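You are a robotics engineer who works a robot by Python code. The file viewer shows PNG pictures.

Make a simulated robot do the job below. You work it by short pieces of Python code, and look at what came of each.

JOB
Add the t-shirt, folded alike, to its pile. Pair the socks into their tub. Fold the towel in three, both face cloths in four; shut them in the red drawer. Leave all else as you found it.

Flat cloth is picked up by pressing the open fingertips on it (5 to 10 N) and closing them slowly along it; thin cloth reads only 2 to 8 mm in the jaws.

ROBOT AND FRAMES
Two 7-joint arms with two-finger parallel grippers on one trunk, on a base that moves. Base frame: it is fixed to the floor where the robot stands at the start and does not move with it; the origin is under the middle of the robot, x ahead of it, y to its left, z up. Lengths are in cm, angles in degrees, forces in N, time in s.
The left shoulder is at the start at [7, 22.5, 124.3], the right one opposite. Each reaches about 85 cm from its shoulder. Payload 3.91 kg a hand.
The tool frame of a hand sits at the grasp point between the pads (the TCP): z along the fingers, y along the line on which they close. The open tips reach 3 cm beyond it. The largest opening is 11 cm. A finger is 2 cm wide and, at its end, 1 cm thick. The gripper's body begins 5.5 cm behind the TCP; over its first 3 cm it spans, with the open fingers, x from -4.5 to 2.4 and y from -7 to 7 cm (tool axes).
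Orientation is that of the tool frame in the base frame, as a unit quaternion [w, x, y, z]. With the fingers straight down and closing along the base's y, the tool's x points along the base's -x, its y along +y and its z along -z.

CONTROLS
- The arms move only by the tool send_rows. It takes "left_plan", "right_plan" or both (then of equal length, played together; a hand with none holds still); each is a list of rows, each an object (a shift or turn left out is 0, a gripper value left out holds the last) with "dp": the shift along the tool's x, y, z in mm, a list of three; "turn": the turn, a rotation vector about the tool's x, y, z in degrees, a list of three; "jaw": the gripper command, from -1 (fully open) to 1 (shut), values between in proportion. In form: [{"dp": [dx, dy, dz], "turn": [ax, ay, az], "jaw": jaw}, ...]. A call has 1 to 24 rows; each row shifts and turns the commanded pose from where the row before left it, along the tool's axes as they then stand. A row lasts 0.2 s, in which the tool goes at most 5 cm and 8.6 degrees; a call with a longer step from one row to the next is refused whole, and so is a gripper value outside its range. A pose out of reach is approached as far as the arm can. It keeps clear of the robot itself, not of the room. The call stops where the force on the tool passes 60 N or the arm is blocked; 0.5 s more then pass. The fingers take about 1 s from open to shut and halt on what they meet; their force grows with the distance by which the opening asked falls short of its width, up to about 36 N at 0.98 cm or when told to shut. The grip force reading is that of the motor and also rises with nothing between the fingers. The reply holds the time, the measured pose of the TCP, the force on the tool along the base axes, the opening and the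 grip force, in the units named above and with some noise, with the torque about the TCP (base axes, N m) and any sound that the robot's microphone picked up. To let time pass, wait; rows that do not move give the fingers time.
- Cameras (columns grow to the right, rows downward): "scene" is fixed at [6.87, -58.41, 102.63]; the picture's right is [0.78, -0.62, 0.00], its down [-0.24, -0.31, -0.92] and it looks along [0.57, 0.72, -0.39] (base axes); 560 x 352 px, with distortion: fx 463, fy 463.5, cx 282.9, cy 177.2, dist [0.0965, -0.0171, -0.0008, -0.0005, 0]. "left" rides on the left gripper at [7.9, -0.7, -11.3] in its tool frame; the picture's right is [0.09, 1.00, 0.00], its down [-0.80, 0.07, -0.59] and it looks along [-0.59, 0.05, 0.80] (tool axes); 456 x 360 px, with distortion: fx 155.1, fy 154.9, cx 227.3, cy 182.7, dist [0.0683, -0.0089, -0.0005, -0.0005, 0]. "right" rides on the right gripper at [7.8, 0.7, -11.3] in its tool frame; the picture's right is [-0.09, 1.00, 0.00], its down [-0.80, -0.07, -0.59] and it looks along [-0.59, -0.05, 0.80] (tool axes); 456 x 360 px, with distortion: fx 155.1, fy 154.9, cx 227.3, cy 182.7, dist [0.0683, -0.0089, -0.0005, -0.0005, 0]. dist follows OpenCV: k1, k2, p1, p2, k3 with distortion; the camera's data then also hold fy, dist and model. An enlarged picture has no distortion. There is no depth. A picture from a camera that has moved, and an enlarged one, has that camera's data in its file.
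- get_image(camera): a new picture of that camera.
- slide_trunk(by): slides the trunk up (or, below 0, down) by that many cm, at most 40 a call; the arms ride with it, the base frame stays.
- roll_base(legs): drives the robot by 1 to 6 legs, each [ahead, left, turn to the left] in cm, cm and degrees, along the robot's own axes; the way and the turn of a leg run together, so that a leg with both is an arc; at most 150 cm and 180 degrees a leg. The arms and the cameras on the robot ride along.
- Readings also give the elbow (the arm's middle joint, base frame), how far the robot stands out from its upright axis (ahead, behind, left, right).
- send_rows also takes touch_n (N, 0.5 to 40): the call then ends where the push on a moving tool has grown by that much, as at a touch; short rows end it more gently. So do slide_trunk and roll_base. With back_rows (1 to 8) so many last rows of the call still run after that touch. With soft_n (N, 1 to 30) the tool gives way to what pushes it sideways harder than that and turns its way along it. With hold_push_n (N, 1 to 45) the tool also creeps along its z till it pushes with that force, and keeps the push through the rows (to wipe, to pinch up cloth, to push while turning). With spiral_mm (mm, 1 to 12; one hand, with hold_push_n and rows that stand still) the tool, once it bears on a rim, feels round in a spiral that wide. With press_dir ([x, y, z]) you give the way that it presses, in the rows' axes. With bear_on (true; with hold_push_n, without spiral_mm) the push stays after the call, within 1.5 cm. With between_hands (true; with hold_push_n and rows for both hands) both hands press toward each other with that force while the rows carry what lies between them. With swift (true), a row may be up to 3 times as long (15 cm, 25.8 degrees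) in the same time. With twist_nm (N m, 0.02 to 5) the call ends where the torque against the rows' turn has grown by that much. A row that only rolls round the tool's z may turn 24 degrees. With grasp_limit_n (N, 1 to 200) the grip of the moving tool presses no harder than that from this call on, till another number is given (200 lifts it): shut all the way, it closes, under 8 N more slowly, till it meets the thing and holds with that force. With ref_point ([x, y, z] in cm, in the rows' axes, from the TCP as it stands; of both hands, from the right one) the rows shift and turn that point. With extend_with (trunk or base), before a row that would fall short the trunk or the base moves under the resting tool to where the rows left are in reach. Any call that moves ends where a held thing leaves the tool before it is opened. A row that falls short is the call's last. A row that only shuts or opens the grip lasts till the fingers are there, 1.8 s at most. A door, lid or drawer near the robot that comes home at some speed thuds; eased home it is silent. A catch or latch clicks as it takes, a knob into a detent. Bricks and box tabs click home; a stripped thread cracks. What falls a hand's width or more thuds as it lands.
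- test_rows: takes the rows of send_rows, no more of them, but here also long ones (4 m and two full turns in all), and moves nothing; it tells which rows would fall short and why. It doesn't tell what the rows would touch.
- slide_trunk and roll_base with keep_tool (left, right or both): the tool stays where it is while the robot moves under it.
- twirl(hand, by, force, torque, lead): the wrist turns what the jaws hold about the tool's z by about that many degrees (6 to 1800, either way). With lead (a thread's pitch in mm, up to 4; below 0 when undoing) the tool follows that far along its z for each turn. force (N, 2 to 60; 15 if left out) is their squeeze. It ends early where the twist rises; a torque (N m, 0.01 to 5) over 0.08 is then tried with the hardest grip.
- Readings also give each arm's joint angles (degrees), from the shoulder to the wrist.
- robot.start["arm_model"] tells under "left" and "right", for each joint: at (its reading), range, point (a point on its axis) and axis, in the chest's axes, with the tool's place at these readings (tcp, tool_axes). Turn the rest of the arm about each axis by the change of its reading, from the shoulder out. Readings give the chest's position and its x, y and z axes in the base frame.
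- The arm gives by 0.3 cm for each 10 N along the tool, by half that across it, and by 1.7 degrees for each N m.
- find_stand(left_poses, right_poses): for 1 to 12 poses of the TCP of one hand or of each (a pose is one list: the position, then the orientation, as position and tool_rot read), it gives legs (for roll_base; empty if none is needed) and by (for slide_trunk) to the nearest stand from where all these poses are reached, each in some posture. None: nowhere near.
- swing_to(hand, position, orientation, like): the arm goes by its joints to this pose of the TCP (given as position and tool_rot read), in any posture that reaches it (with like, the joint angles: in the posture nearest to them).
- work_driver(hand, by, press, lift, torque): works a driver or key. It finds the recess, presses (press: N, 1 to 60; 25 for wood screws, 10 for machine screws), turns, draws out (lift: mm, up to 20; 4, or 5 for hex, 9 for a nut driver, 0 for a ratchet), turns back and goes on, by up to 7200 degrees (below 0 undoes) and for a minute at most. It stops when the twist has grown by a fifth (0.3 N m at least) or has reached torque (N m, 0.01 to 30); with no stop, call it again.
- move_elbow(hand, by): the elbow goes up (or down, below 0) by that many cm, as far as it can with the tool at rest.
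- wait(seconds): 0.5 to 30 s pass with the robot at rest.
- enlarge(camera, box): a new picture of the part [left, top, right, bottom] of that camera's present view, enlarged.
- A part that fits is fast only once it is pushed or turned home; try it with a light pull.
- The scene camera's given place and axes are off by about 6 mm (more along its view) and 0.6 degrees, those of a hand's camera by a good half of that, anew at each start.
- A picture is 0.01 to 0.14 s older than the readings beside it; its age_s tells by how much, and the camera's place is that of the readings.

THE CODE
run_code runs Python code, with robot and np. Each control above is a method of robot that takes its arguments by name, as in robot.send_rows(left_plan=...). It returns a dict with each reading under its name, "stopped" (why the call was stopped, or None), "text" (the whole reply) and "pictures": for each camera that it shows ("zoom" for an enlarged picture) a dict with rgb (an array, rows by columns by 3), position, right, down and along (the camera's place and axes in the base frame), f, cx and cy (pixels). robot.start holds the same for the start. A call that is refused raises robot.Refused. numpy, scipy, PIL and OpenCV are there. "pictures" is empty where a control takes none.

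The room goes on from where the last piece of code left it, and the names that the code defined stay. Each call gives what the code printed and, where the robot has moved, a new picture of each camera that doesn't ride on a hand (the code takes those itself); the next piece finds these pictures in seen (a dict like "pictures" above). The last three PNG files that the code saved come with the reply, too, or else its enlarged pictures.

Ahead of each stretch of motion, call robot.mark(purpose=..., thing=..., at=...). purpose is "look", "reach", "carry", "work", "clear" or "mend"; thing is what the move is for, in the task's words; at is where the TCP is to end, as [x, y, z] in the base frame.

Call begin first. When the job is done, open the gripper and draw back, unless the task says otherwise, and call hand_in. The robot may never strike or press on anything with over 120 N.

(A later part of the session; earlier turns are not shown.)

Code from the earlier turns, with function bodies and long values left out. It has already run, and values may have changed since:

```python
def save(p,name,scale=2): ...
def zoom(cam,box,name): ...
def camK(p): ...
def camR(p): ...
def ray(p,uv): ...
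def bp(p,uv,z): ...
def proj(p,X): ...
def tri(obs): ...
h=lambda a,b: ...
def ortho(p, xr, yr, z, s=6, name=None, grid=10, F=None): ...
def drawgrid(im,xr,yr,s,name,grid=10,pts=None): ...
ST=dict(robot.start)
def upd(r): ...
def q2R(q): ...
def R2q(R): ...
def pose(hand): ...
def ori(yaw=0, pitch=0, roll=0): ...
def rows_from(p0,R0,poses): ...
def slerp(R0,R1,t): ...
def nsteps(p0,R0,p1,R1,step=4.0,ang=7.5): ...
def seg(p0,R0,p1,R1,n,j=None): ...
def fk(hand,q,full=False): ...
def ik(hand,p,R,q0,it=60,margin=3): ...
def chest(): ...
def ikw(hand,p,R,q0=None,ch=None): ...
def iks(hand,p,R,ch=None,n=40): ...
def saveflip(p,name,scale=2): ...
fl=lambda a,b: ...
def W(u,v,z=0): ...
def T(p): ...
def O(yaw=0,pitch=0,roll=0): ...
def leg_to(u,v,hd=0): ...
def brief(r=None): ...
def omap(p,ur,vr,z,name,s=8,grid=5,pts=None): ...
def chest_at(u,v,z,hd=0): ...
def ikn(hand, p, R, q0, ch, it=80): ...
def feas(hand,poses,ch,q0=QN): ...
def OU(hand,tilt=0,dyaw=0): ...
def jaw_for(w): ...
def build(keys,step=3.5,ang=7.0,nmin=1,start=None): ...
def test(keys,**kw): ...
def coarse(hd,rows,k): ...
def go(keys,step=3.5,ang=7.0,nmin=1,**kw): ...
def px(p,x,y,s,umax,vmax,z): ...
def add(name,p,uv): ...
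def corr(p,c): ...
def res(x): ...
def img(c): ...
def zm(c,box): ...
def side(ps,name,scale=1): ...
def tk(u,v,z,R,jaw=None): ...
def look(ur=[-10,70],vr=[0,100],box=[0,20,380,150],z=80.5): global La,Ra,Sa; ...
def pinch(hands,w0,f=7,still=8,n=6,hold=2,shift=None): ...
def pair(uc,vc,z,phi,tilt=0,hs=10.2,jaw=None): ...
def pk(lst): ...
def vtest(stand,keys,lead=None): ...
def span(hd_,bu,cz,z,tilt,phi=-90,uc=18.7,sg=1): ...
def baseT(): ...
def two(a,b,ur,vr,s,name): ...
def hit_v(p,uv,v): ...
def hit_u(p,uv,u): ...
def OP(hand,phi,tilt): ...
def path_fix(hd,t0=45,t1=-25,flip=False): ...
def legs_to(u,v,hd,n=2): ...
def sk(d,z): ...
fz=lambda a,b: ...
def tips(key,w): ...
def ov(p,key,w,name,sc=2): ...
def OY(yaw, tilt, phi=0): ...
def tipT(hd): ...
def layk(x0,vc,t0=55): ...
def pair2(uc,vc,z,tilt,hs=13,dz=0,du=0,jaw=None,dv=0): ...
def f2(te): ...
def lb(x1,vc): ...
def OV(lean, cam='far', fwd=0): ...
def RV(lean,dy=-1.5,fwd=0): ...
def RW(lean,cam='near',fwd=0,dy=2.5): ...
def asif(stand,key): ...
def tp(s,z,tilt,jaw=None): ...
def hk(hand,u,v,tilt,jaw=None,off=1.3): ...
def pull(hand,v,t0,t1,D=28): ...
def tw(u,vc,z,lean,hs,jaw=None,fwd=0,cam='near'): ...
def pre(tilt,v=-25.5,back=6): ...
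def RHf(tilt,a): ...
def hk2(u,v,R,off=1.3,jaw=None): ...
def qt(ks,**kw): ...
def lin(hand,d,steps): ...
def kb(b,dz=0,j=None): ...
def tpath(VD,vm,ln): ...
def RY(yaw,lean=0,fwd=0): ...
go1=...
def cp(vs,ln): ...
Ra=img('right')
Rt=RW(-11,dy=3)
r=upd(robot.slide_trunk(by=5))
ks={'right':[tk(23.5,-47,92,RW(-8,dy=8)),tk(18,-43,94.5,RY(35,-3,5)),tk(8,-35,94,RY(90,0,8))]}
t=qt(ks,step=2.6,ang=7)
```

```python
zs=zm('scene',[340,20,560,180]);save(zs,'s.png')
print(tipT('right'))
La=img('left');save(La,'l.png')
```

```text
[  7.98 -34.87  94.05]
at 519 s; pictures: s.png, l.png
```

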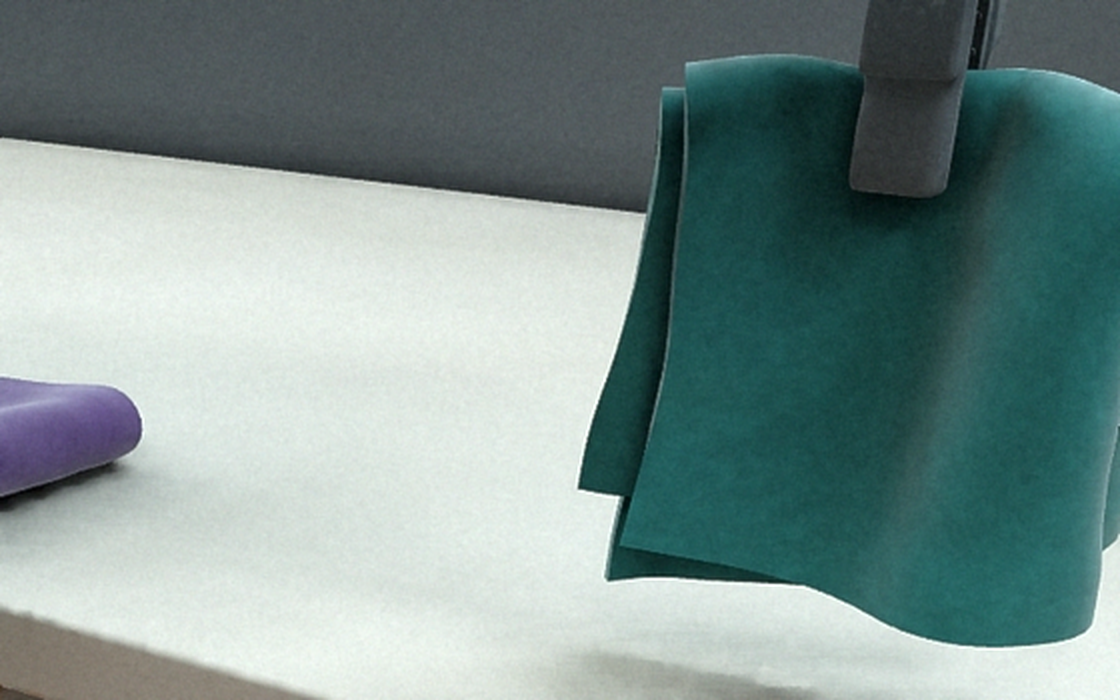

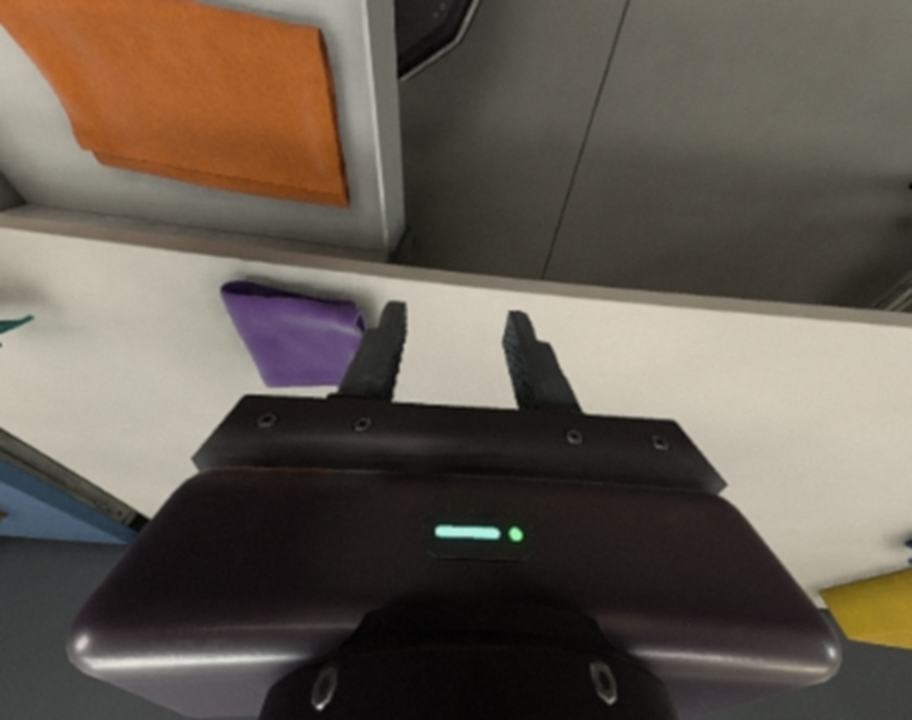

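```python
def inpath(v0): return [tk(-21.3,v0-3,81,RY(178,24)),tk(-22,v0,75,RY(180,33)),tk(-22.7,v0,71.6,RY(180,37))]
def laypath(v0,ln): return [tk(-22.7,v0-1.3,69.7,RY(180,39)),tk(-22.7,v0-4,67,RY(180,(39+ln)/2)),tk(-22.7,v0-6,64.1,RY(180,ln))]
ks={'right':[tk(-6,-31,91.7,RY(122,5,8)),tk(-16,-21,87,RY(160,15,3))]+inpath(-9)}
t=qt({'right':ks['right']+laypath(-9,48)},step=2.8,ang=7);print(t)
if t=='ok': go(ks,step=2.8,ang=7);brief()
save(img('right'),'r.png');save(img('scene'),'s.png')
```

```text
ok
EXTRA ["right joints allow a turn about the tool's z of: [320.0, -120.0]"]
t=523.5 stopped=None
 left T=[-6.41 14.16 95.98] z=[ 0.13 -0.08 -0.99] y=[ 0.    1.   -0.08] F=[1.34 0.53 2.3 ] open=5.04 grip=0.0 j=[ 55  84 -85 138 -62 -26 136]
 right T=[-22.78 -10.87  73.97] z=[ 0.    0.59 -0.8 ] y=[-0.   -0.8  -0.59] F=[0.75 0.15 1.6 ] open=0.90 grip=28.8 j=[  34   34 -123   99    6  -22  -63]
 baseT=[-35.45 -12.09] hd=-0.2 chestz=133.3
at 524 s; pictures: scene, r.png, s.png
```

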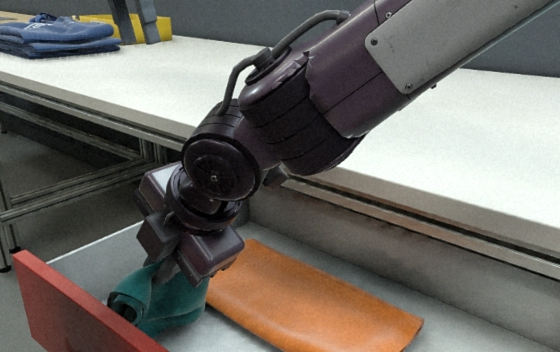

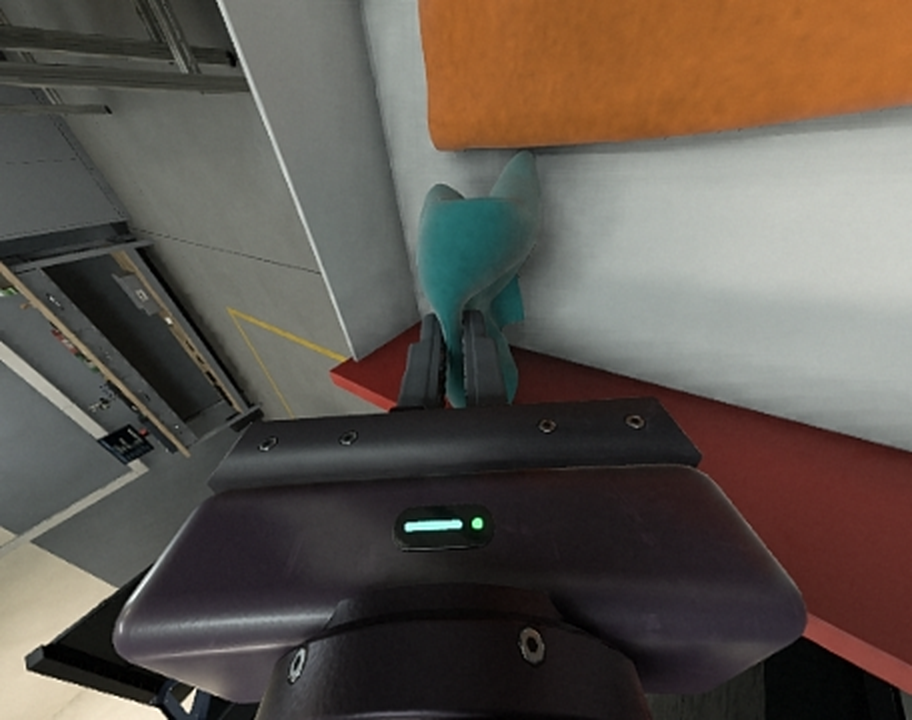

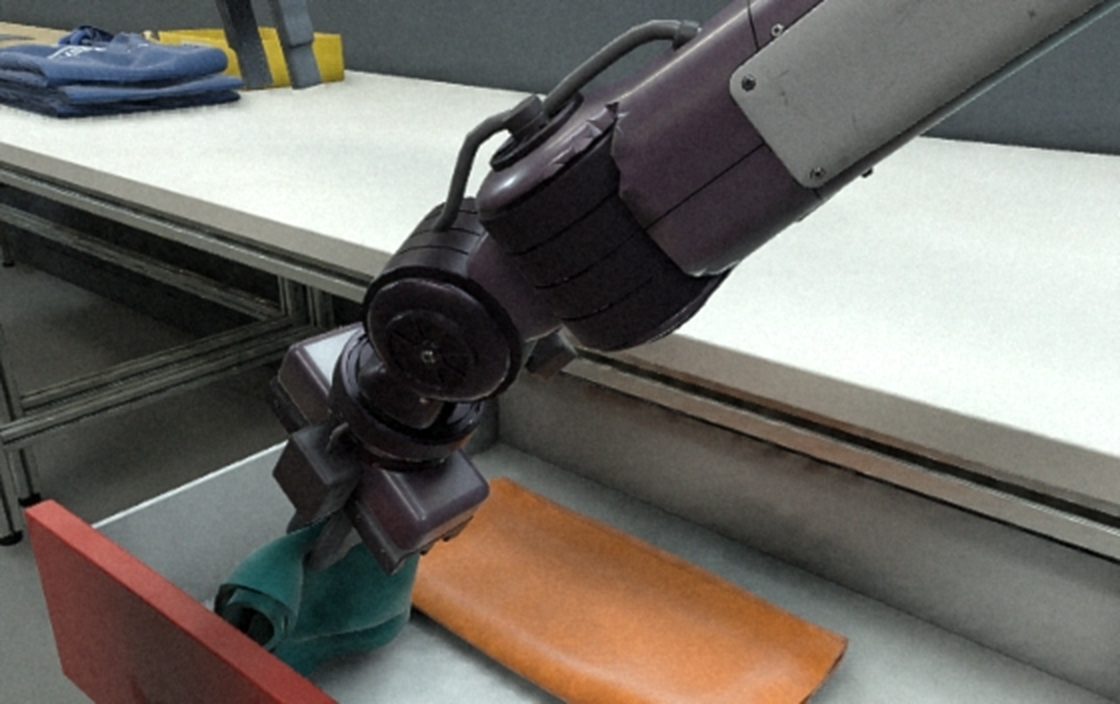

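```python
zs=zm('scene',[85,235,245,352]);zr=zm('right',[170,60,310,210]);save(zs,'s.png');save(zr,'r.png')
print(tipT('right'))
P=[W(-22.7+du,-9,71.6) for du in(-6.5,0,6.5)]+[W(-22.7+du,-10.6,73.8) for du in(-6.5,0,6.5)]+[W(-22.7+du,-6.5,62) for du in(-6.5,0,6.5)]
print(((proj(zs,P)+.25)*2).round());print(((proj(zr,P)+.25)*2).round())
```

```text
[-22.78  -9.09  71.56]
[[195. 372.]
 [506. 209.]
 [768.  71.]
 [228. 303.]
 [547. 140.]
 [814.   4.]
 [197. 729.]
 [480. 552.]
 [723. 401.]]
[[410. 695.]
 [387. 481.]
 [349. 139.]
 [411. 776.]
 [385. 551.]
 [339. 164.]
 [507. 508.]
 [506. 328.]
 [505.  80.]]
at 524 s; pictures: s.png, r.png
```

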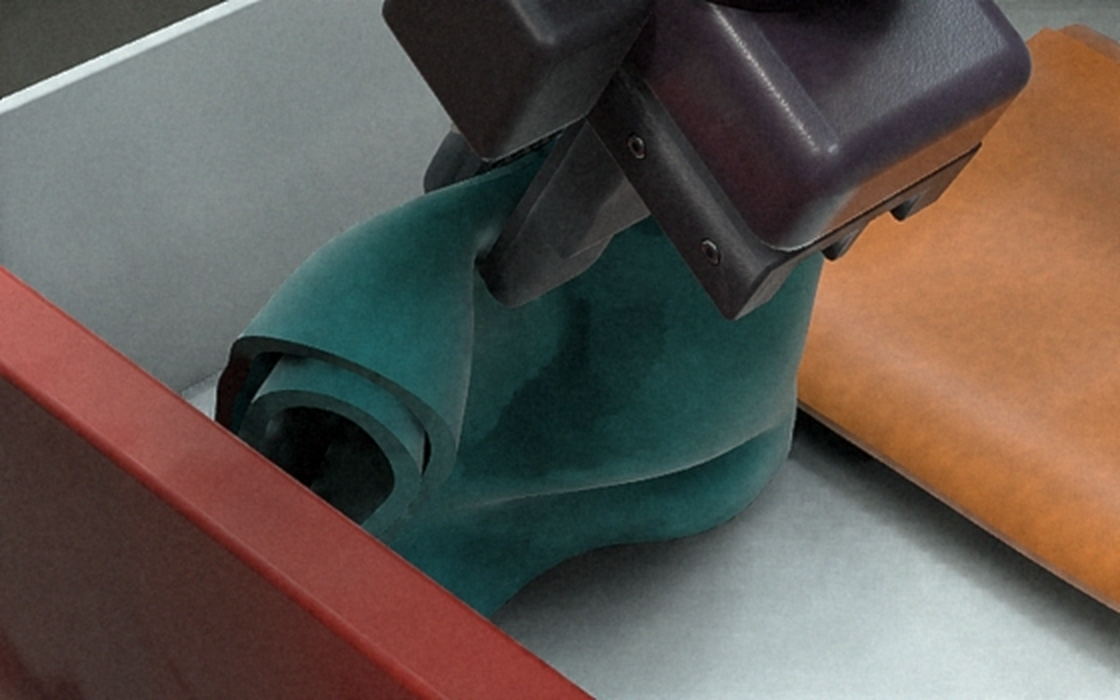

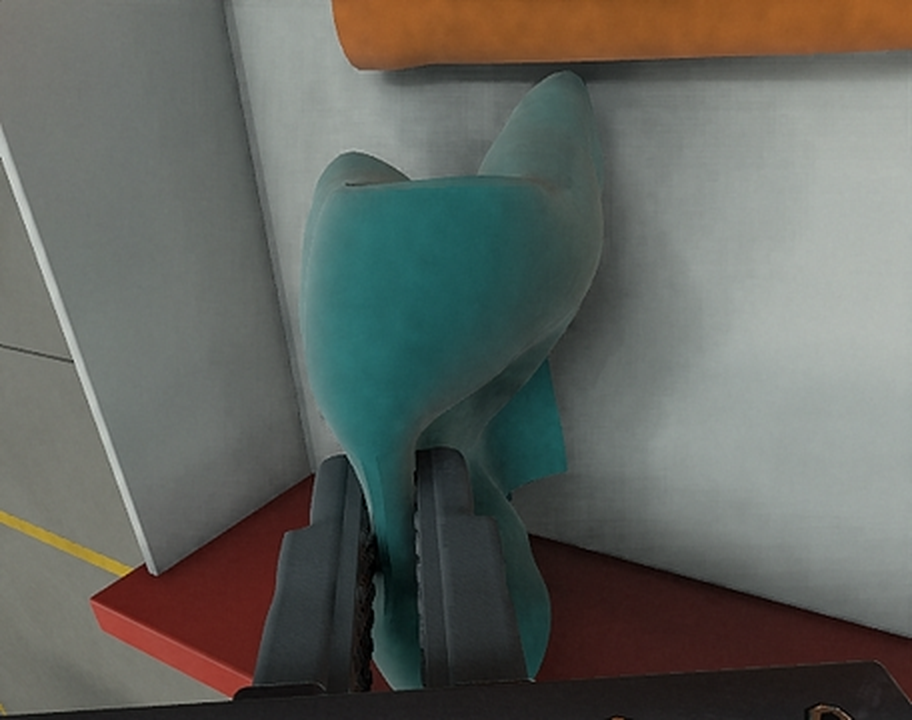

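```python
ks={'right':[tk(-22.8,-6.8,71.4,RY(180,48)),tk(-22.8,-8,69.5,RY(180,50)),tk(-22.8,-11.5,68.7,RY(180,50)),tk(-22.8,-14.5,66.5,RY(180,50)),tk(-22.8,-16.3,64.1,RY(180,50))]}
t=qt(ks,step=1.3,ang=4);print(t)
if t=='ok': go(ks,step=1.3,ang=4);brief();print(tipT('right'))
zs=zm('scene',[85,225,285,352]);zr=zm('right',[150,60,310,210]);save(zs,'s.png');save(zr,'r.png')
```

```text
ok
EXTRA ["right joints allow a turn about the tool's z of: [330.0, -120.0]"]
t=526.9 stopped=None
 left T=[-6.38 14.16 95.96] z=[ 0.13 -0.08 -0.99] y=[ 0.    1.   -0.08] F=[0.68 0.78 2.7 ] open=5.04 grip=0.1 j=[ 55  84 -85 138 -62 -26 136]
 right T=[-22.66 -18.52  65.93] z=[-0.    0.77 -0.64] y=[ 0.   -0.64 -0.77] F=[-1.89 -0.21  1.9 ] open=0.90 grip=29.7 j=[  23   35 -121   73   17   15  -67]
 baseT=[-35.45 -12.09] hd=-0.2 chestz=133.2
[-22.66 -16.21  64.02]
at 527 s; pictures: scene, s.png, r.png
```

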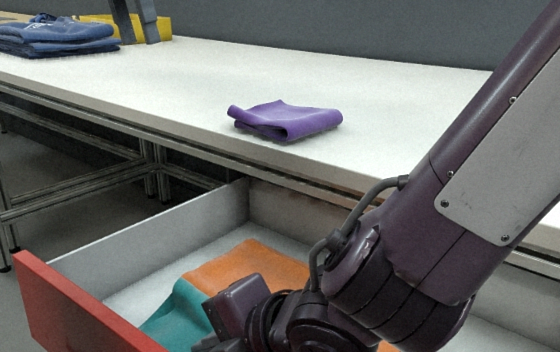

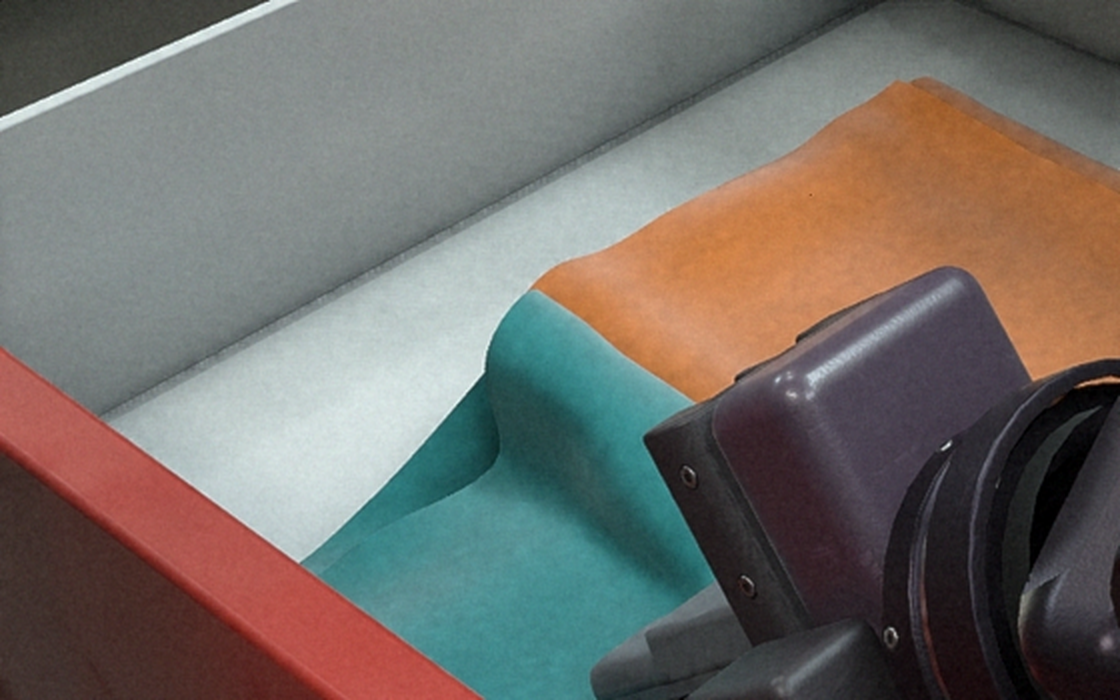

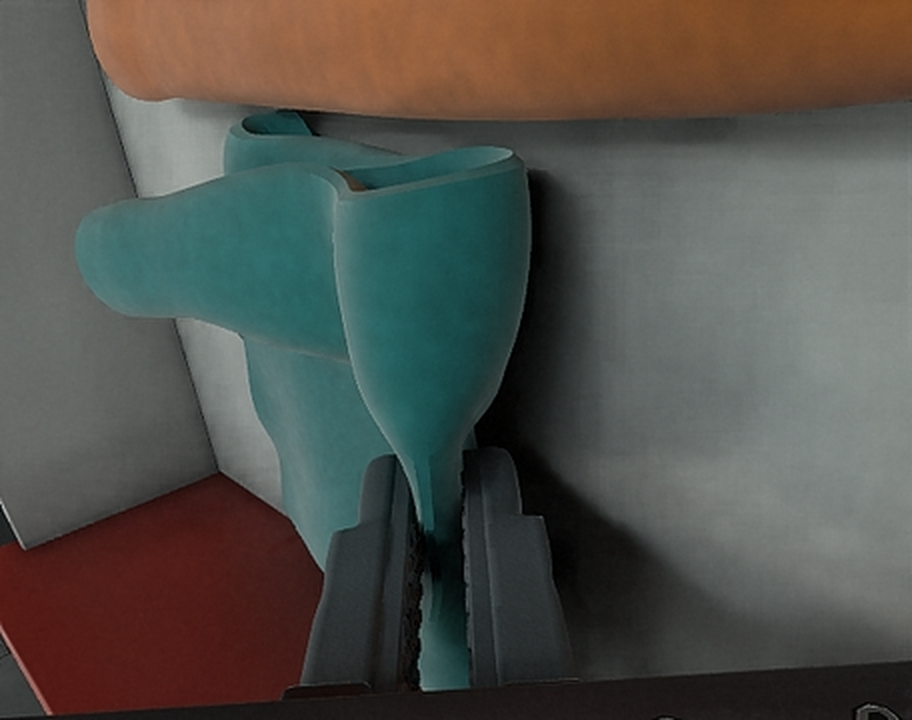

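```python
zr=zm('right',[150,72,240,143]);save(zr,'r.png');Ra=img('right');omap(Ra,[-33,-10],[-25,5],62.5,'b.png',s=25)
```

```text
at 527 s; pictures: r.png, b.png
```

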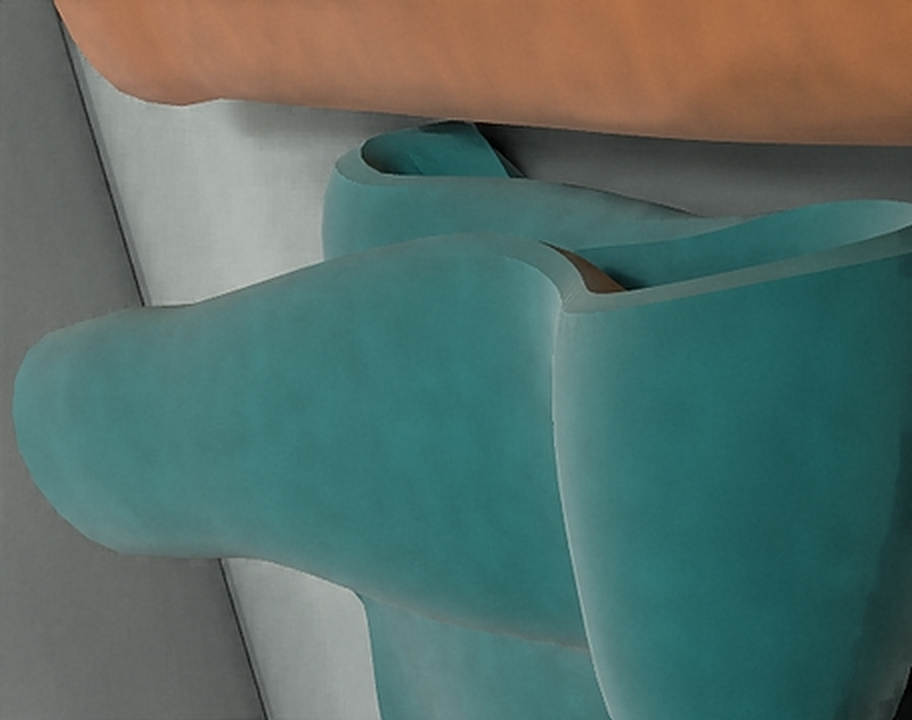

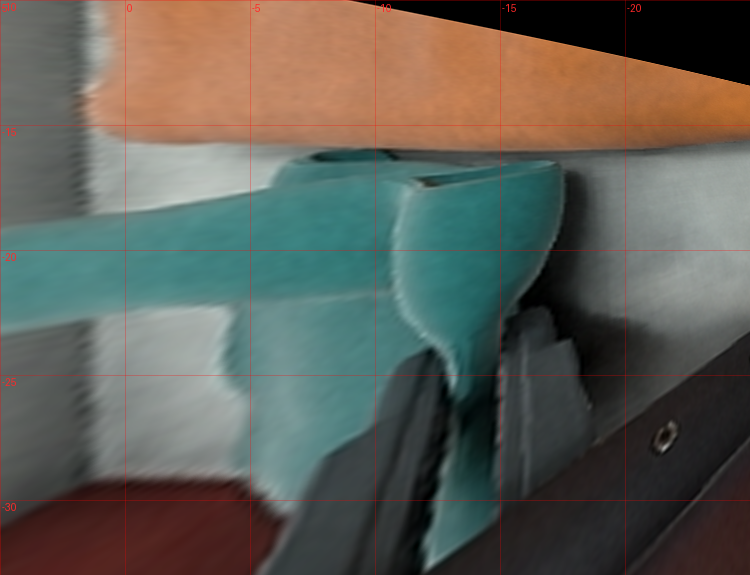

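```python
robot.mark(purpose='mend',thing='tucked corner of the teal face cloth',at=list(W(*tk(-22.9,-26,65.3,RY(180,45))[:3])))
ks={'right':[tk(-22.9,-19,65.3,RY(180,48)),tk(-22.9,-26,65.3,RY(180,45))]}
t=qt(ks,step=1.3,ang=4);print(t)
if t=='ok': go(ks,step=1.3,ang=4);brief();print(tipT('right'))
zr=zm('right',[140,60,300,210]);save(zr,'r.png');save(img('scene'),'s.png')
```

```text
ok
EXTRA ["right joints allow a turn about the tool's z of: [330.0, -110.0]"]
t=529.1 stopped=None
 left T=[-6.38 14.1  95.97] z=[ 0.13 -0.08 -0.99] y=[ 0.    1.   -0.08] F=[0.66 0.68 2.7 ] open=5.04 grip=0.0 j=[ 55  84 -85 138 -62 -26 136]
 right T=[-22.94 -28.14  67.46] z=[-0.    0.71 -0.71] y=[-0.   -0.71 -0.71] F=[-0.96 -0.2   0.6 ] open=0.90 grip=29.3 j=[  27   48 -124   80   16   16  -70]
 baseT=[-35.45 -12.09] hd=-0.2 chestz=133.2
[-22.95 -26.03  65.34]
at 529 s; pictures: scene, r.png, s.png
```

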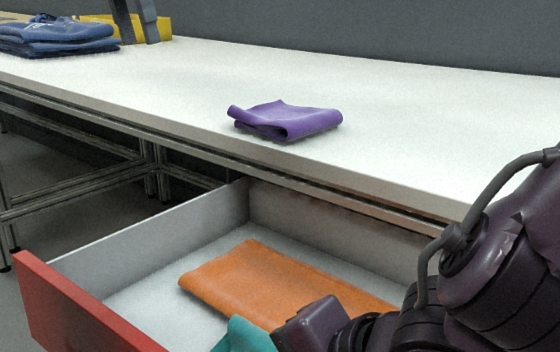

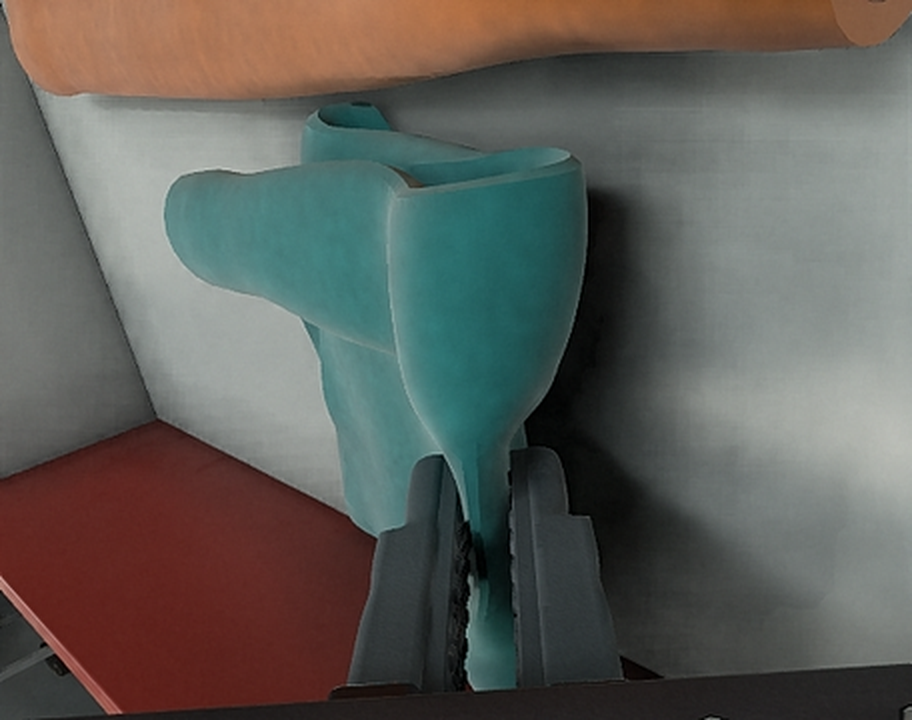

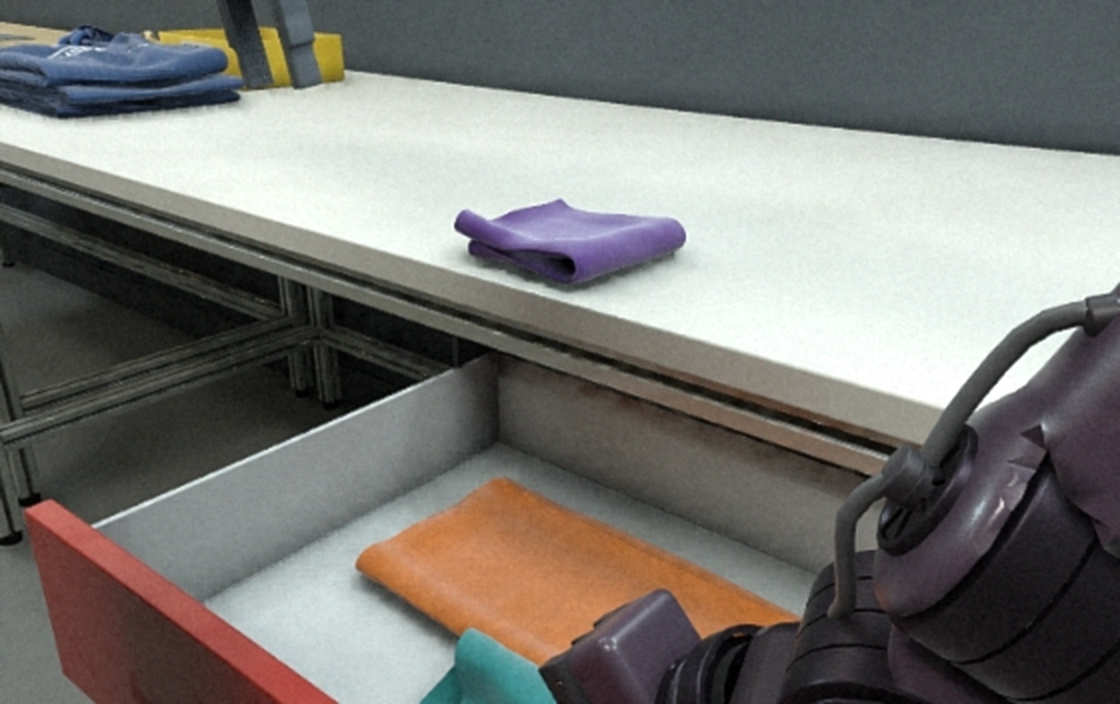

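```python
ks={'right':[tk(-23,-24,70,RY(180,47)),tk(-23,-17,74,RY(180,52)),tk(-23.2,-7.5,73.3,RY(180,56))]}
t=qt(ks,step=2,ang=4);print(t)
if t=='ok': go(ks,step=2,ang=4);brief();print(tipT('right'))
zs=zm('scene',[75,225,255,352]);zr=zm('right',[170,60,330,210]);save(zs,'s.png');save(zr,'r.png')
P=[W(-17,v,62) for v in(-3,-6,-9,-12)]
print(((proj(zs,P)+.25)*2).round());print(((proj(zr,P)+.25)*2).round())
```

```text
ok
EXTRA ["right joints allow a turn about the tool's z of: [310.0, -110.0]"]
t=532.1 stopped=None
 left T=[-6.37 14.17 95.95] z=[ 0.13 -0.08 -0.99] y=[ 0.    1.   -0.08] F=[0.75 0.15 2.5 ] open=5.04 grip=0.1 j=[ 55  84 -85 138 -62 -26 136]
 right T=[-23.24  -9.95  74.99] z=[ 0.01  0.83 -0.56] y=[ 0.   -0.56 -0.83] F=[-0.16  1.67  2.6 ] open=0.90 grip=29.3 j=[  25   38 -117   93   13    4  -72]
 baseT=[-35.45 -12.09] hd=-0.2 chestz=133.2
[-23.22  -7.46  73.3 ]
[[593. 383.]
 [670. 432.]
 [752. 484.]
 [838. 540.]]
[[576.  84.]
 [670.  84.]
 [787.  83.]
 [938.  83.]]
at 533 s; pictures: scene, s.png, r.png
```

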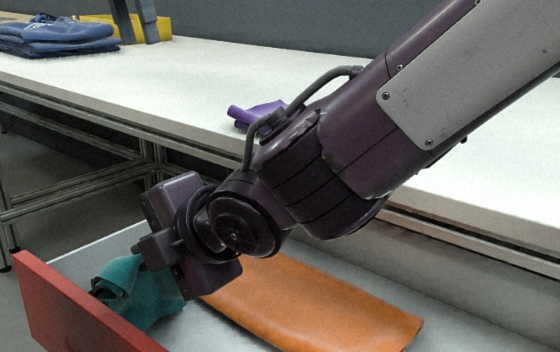

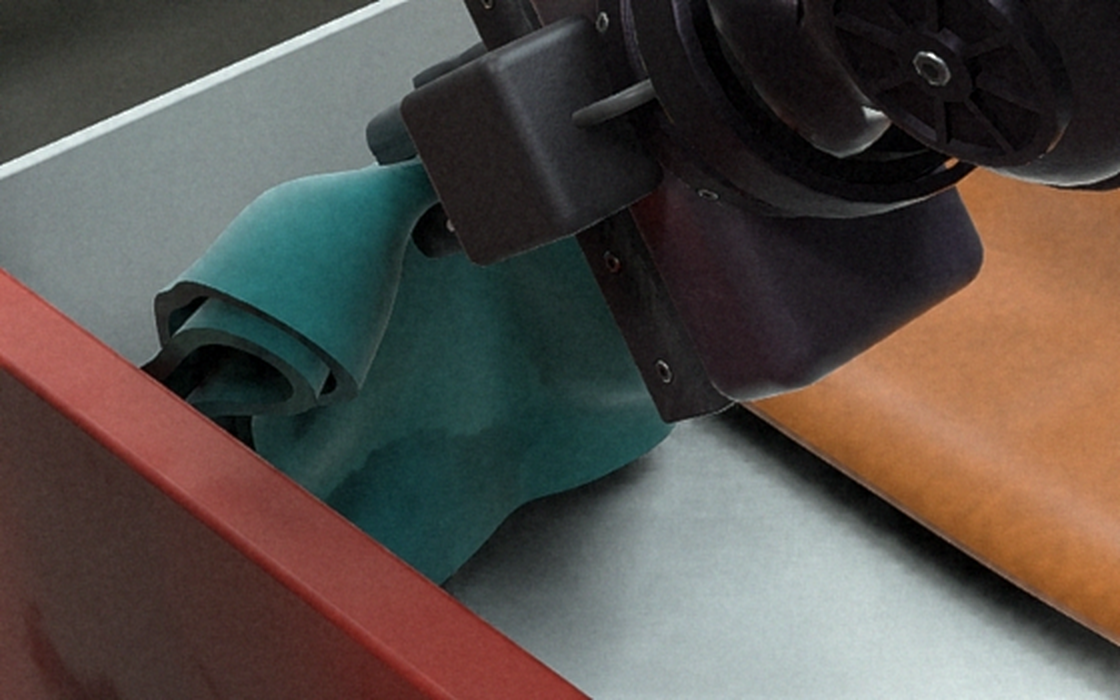

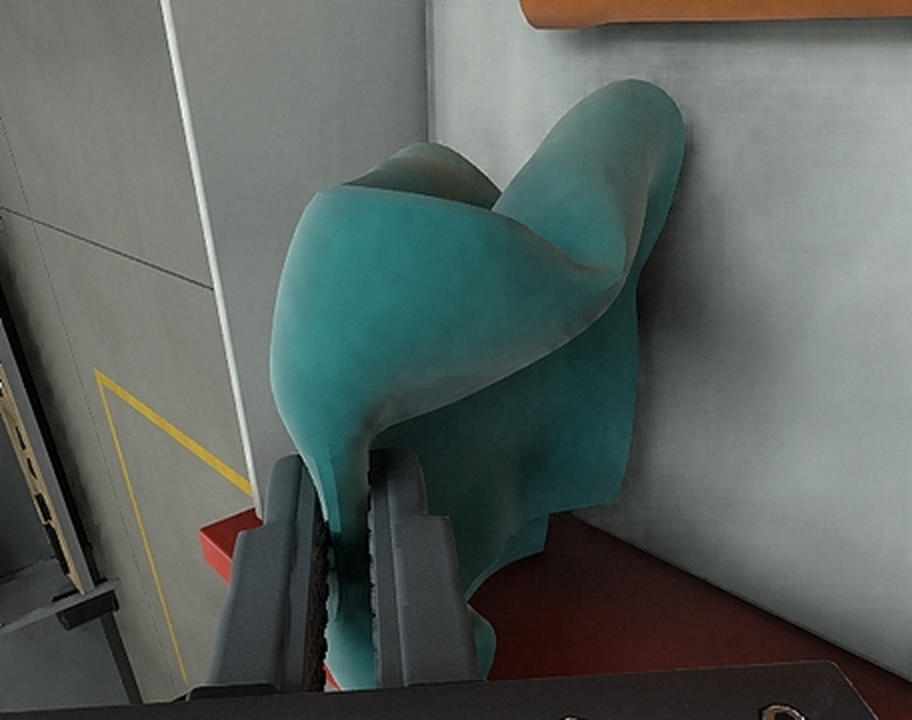

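```python
def ep(pa,uv,pb,zs_=(62,63,64,65,66)):
    for z in zs_:
        X=bp(pa,h(*uv),z);print(z,T(X),((proj(pb,X)+.25)*2).round())
ep(zr,(672,105),zs);print();ep(zr,(617,502),zs);print();ep(zr,(637,300),zs)
```

```text
62 [-17.44  -6.15  62.  ] [[659. 444.]]
63 [-17.33  -6.89  63.  ] [[680. 420.]]
64 [-17.21  -7.62  64.  ] [[701. 396.]]
65 [-17.09  -8.36  65.  ] [[722. 371.]]
66 [-16.97  -9.09  66.  ] [[744. 345.]]

62 [-28.71  -6.21  62.  ] [[239. 706.]]
63 [-28.    -6.94  63.  ] [[282. 667.]]
64 [-27.29  -7.67  64.  ] [[325. 627.]]
65 [-26.58  -8.41  65.  ] [[369. 587.]]
66 [-25.87  -9.14  66.  ] [[413. 546.]]

62 [-22.19  -5.91  62.  ] [[489. 541.]]
63 [-21.83  -6.66  63.  ] [[518. 512.]]
64 [-21.46  -7.41  64.  ] [[547. 482.]]
65 [-21.09  -8.15  65.  ] [[577. 452.]]
66 [-20.73  -8.9   66.  ] [[607. 421.]]
at 533 s; pictures: none, as the robot has not moved
```

```python
robot.mark(purpose='carry',thing='folded teal face cloth into the red drawer',at=list(W(*tk(-23,-27.5,64.1,RY(180,45))[:3])))
ks={'right':[tk(-23.1,-11,71.9,RY(180,56)),tk(-23,-16,70.4,RY(180,54)),tk(-23,-21,68.3,RY(180,51)),tk(-23,-25,65.8,RY(180,47)),tk(-23,-27.5,64.1,RY(180,45))]}
t=qt(ks,step=1.5,ang=4);print(t)
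if t=='ok': go(ks,step=1.5,ang=4);brief();print(tipT('right'))
zr=zm('right',[140,60,300,210]);save(zr,'r.png');save(zm('scene',[170,280,300,352]),'s.png')
```

```text
ok
EXTRA ["right joints allow a turn about the tool's z of: [340.0, -110.0]"]
t=536.2 stopped=None
 left T=[-6.38 14.1  95.97] z=[ 0.13 -0.08 -0.99] y=[ 0.    1.   -0.08] F=[ 0.59 -0.12  2.1 ] open=5.04 grip=0.0 j=[ 55  84 -85 138 -62 -26 136]
 right T=[-22.9  -29.64  66.2 ] z=[-0.01  0.71 -0.71] y=[ 0.   -0.71 -0.71] F=[-0.04  1.75  1.4 ] open=0.90 grip=28.6 j=[  24   48 -120   75   14   20  -71]
 baseT=[-35.45 -12.09] hd=-0.2 chestz=133.3
[-22.92 -27.51  64.08]
at 536 s; pictures: scene, r.png, s.png
```

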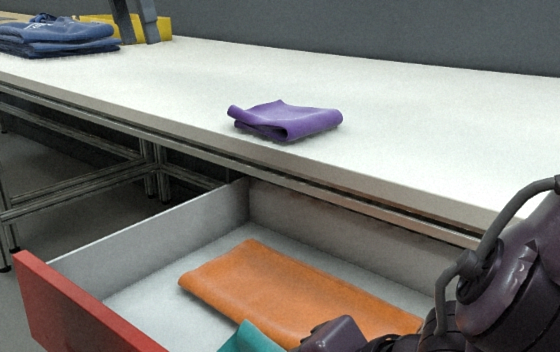

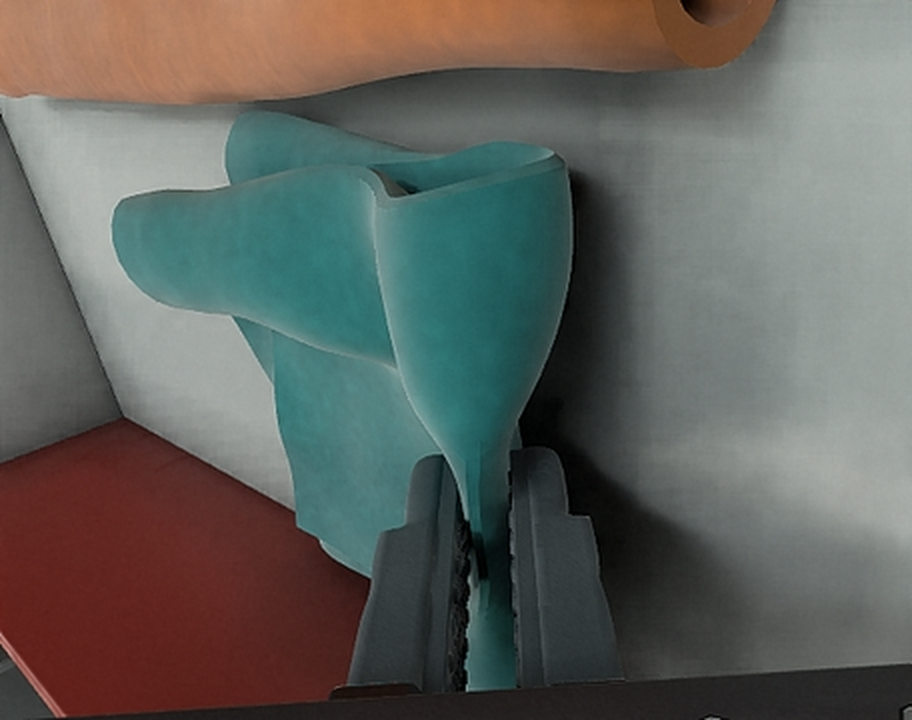

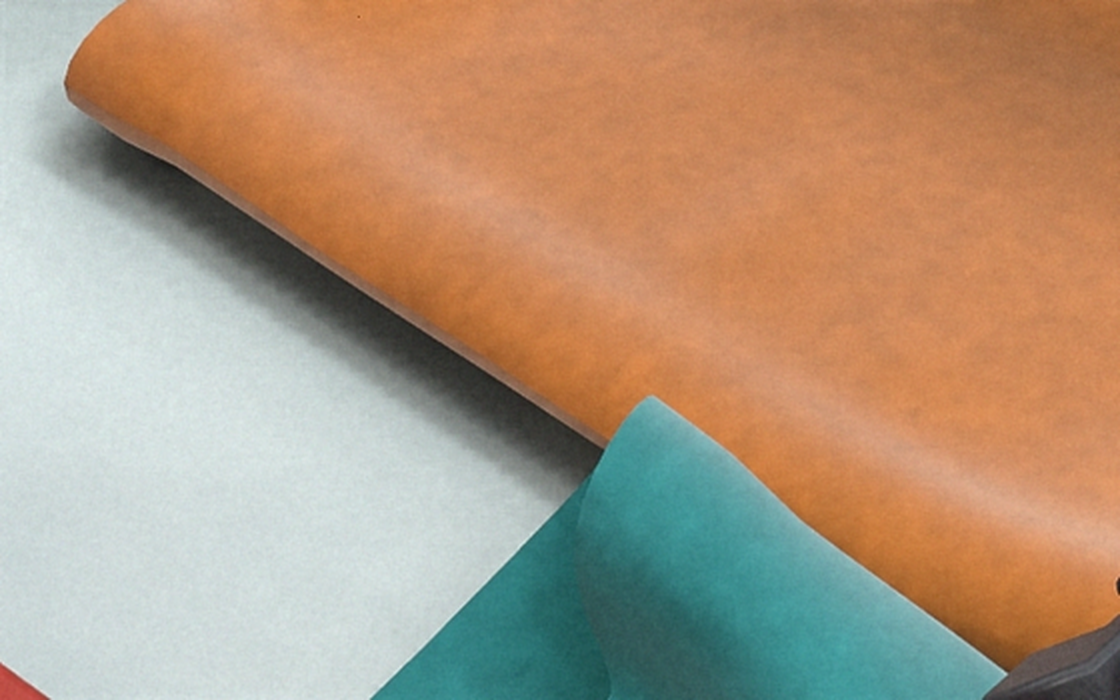

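```python
robot.mark(purpose='clear',thing='teal face cloth in the drawer',at=list(W(*tk(-22,-31,74,RY(180,15))[:3])))
go({'right':[tk(-22.9,-27.9,64.3,RY(180,42),jaw_for(4))]},nmin=4)
go({'right':[tk(-22.9,-31,67.5,RY(180,36)),tk(-21.5,-30,75,RY(180,14))]},step=1.8,ang=6);brief()
Ra=img('right');save(zm('right',[110,30,330,210]),'r.png');omap(Ra,[-33,-10],[-40,0],63,'b.png',s=22);save(zm('scene',[170,280,300,352]),'s.png')
```

```text
EXTRA ["right joints allow a turn about the tool's z of: [340.0, -110.0]"]
EXTRA ["right joints allow a turn about the tool's z of: [250.0, -110.0]"]
t=539.6 stopped=None
 left T=[-6.36 14.14 95.96] z=[ 0.13 -0.08 -0.99] y=[ 0.    1.   -0.08] F=[0.63 0.07 2.4 ] open=5.04 grip=0.0 j=[ 55  84 -85 138 -62 -26 136]
 right T=[-21.49 -30.61  77.95] z=[ 0.    0.24 -0.97] y=[-0.   -0.97 -0.24] F=[ 0.15 -2.18  0.8 ] open=4.00 grip=0.0 j=[  41   65 -122  119  -10  -34  -69]
 baseT=[-35.45 -12.09] hd=-0.2 chestz=133.2
at 540 s; pictures: scene, r.png, b.png, s.png
```

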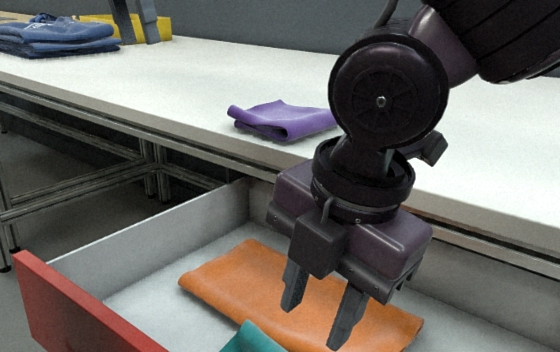

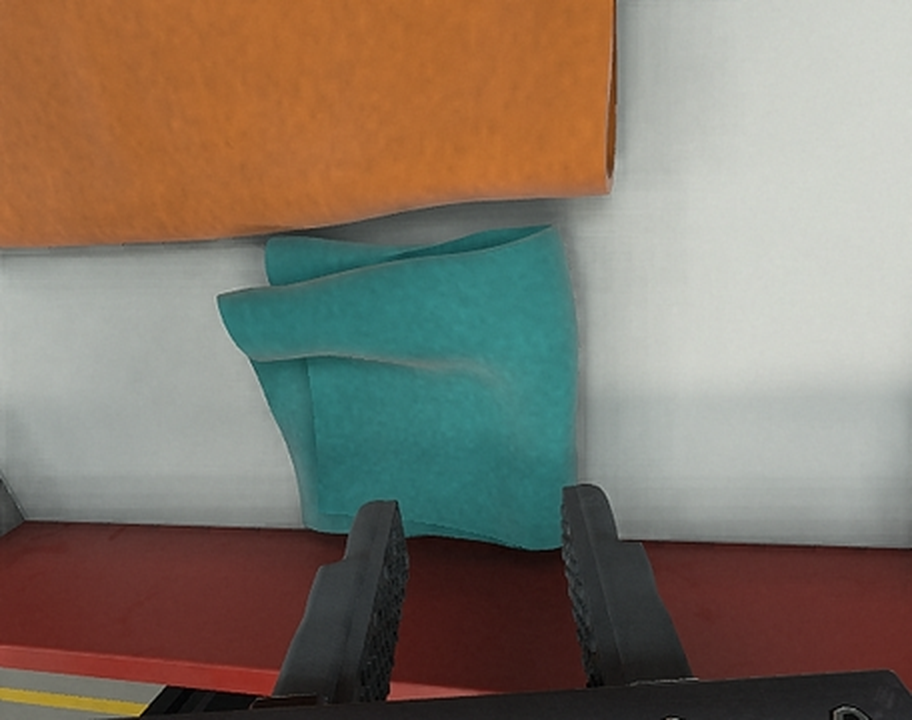

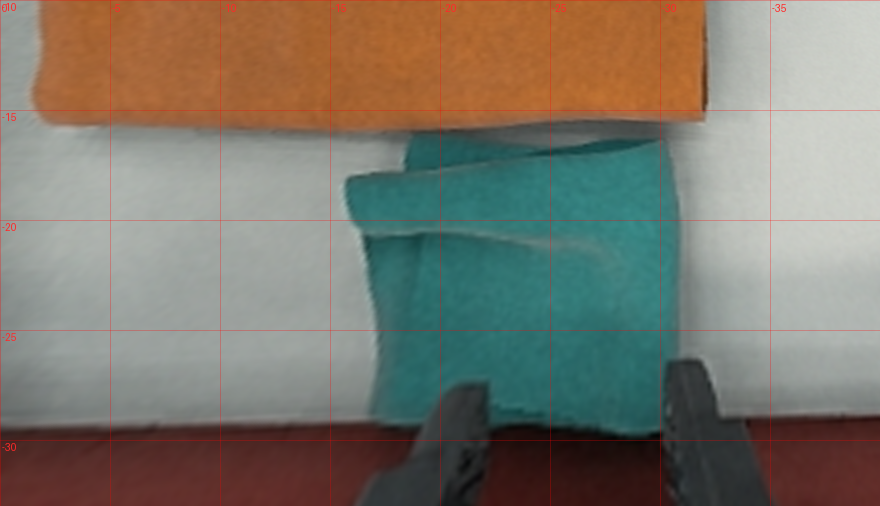

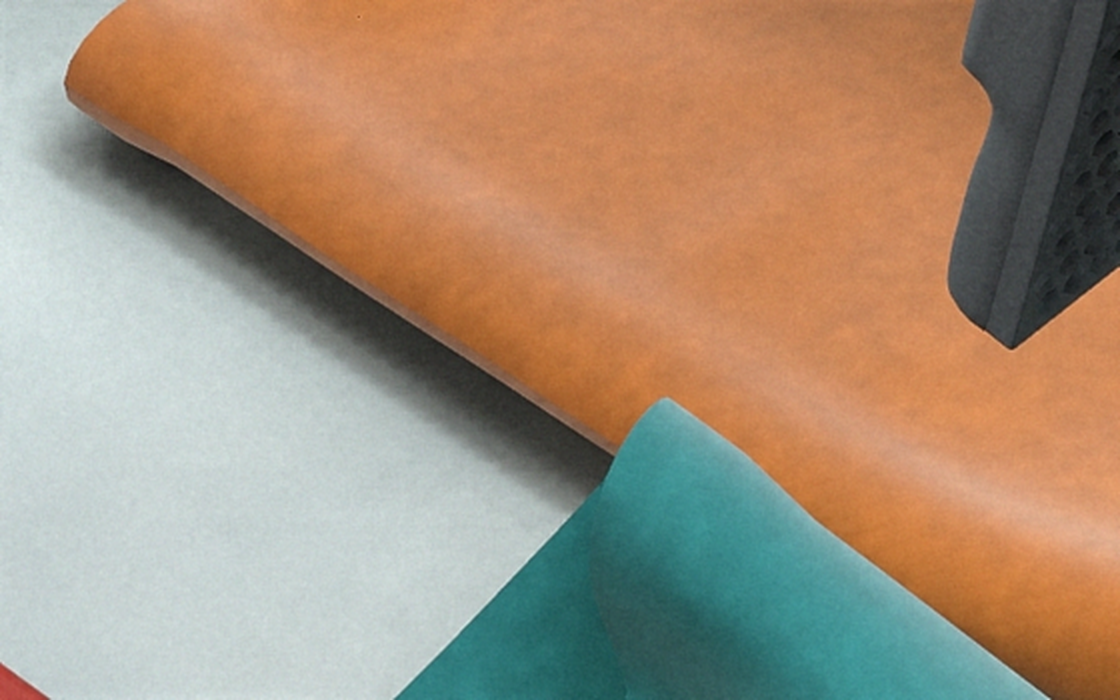

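```python
zr=zm('right',[150,75,270,170]);zs=zm('scene',[215,305,290,352]);save(zr,'r.png');save(zs,'s.png')
zr0=zm('right',[110,30,330,210]);zs0=zm('scene',[170,280,300,352])
ep(zs0,(667,398),zr0,(63,64,65,66,67));print();ep(zs0,(603,487),zr0,(62,63,64,65));print();ep(zs0,(625,690),zr0,(62,63,64,65))
```

```text
63 [-14.86 -15.45  63.  ] [[182. 208.]]
64 [-15.7 -16.3  64. ] [[194. 235.]]
65 [-16.55 -17.15  65.  ] [[205. 263.]]
66 [-17.4 -18.   66. ] [[218. 292.]]
67 [-18.24 -18.86  67.  ] [[231. 322.]]

62 [-15.99 -15.22  62.  ] [[202. 237.]]
63 [-16.79 -16.06  63.  ] [[212. 261.]]
64 [-17.59 -16.9   64.  ] [[223. 287.]]
65 [-18.38 -17.73  65.  ] [[234. 314.]]

62 [-18.63 -18.26  62.  ] [[284. 302.]]
63 [-19.36 -19.03  63.  ] [[294. 326.]]
64 [-20.1  -19.79  64.  ] [[304. 350.]]
65 [-20.83 -20.55  65.  ] [[314. 376.]]
at 540 s; pictures: r.png, s.png
```

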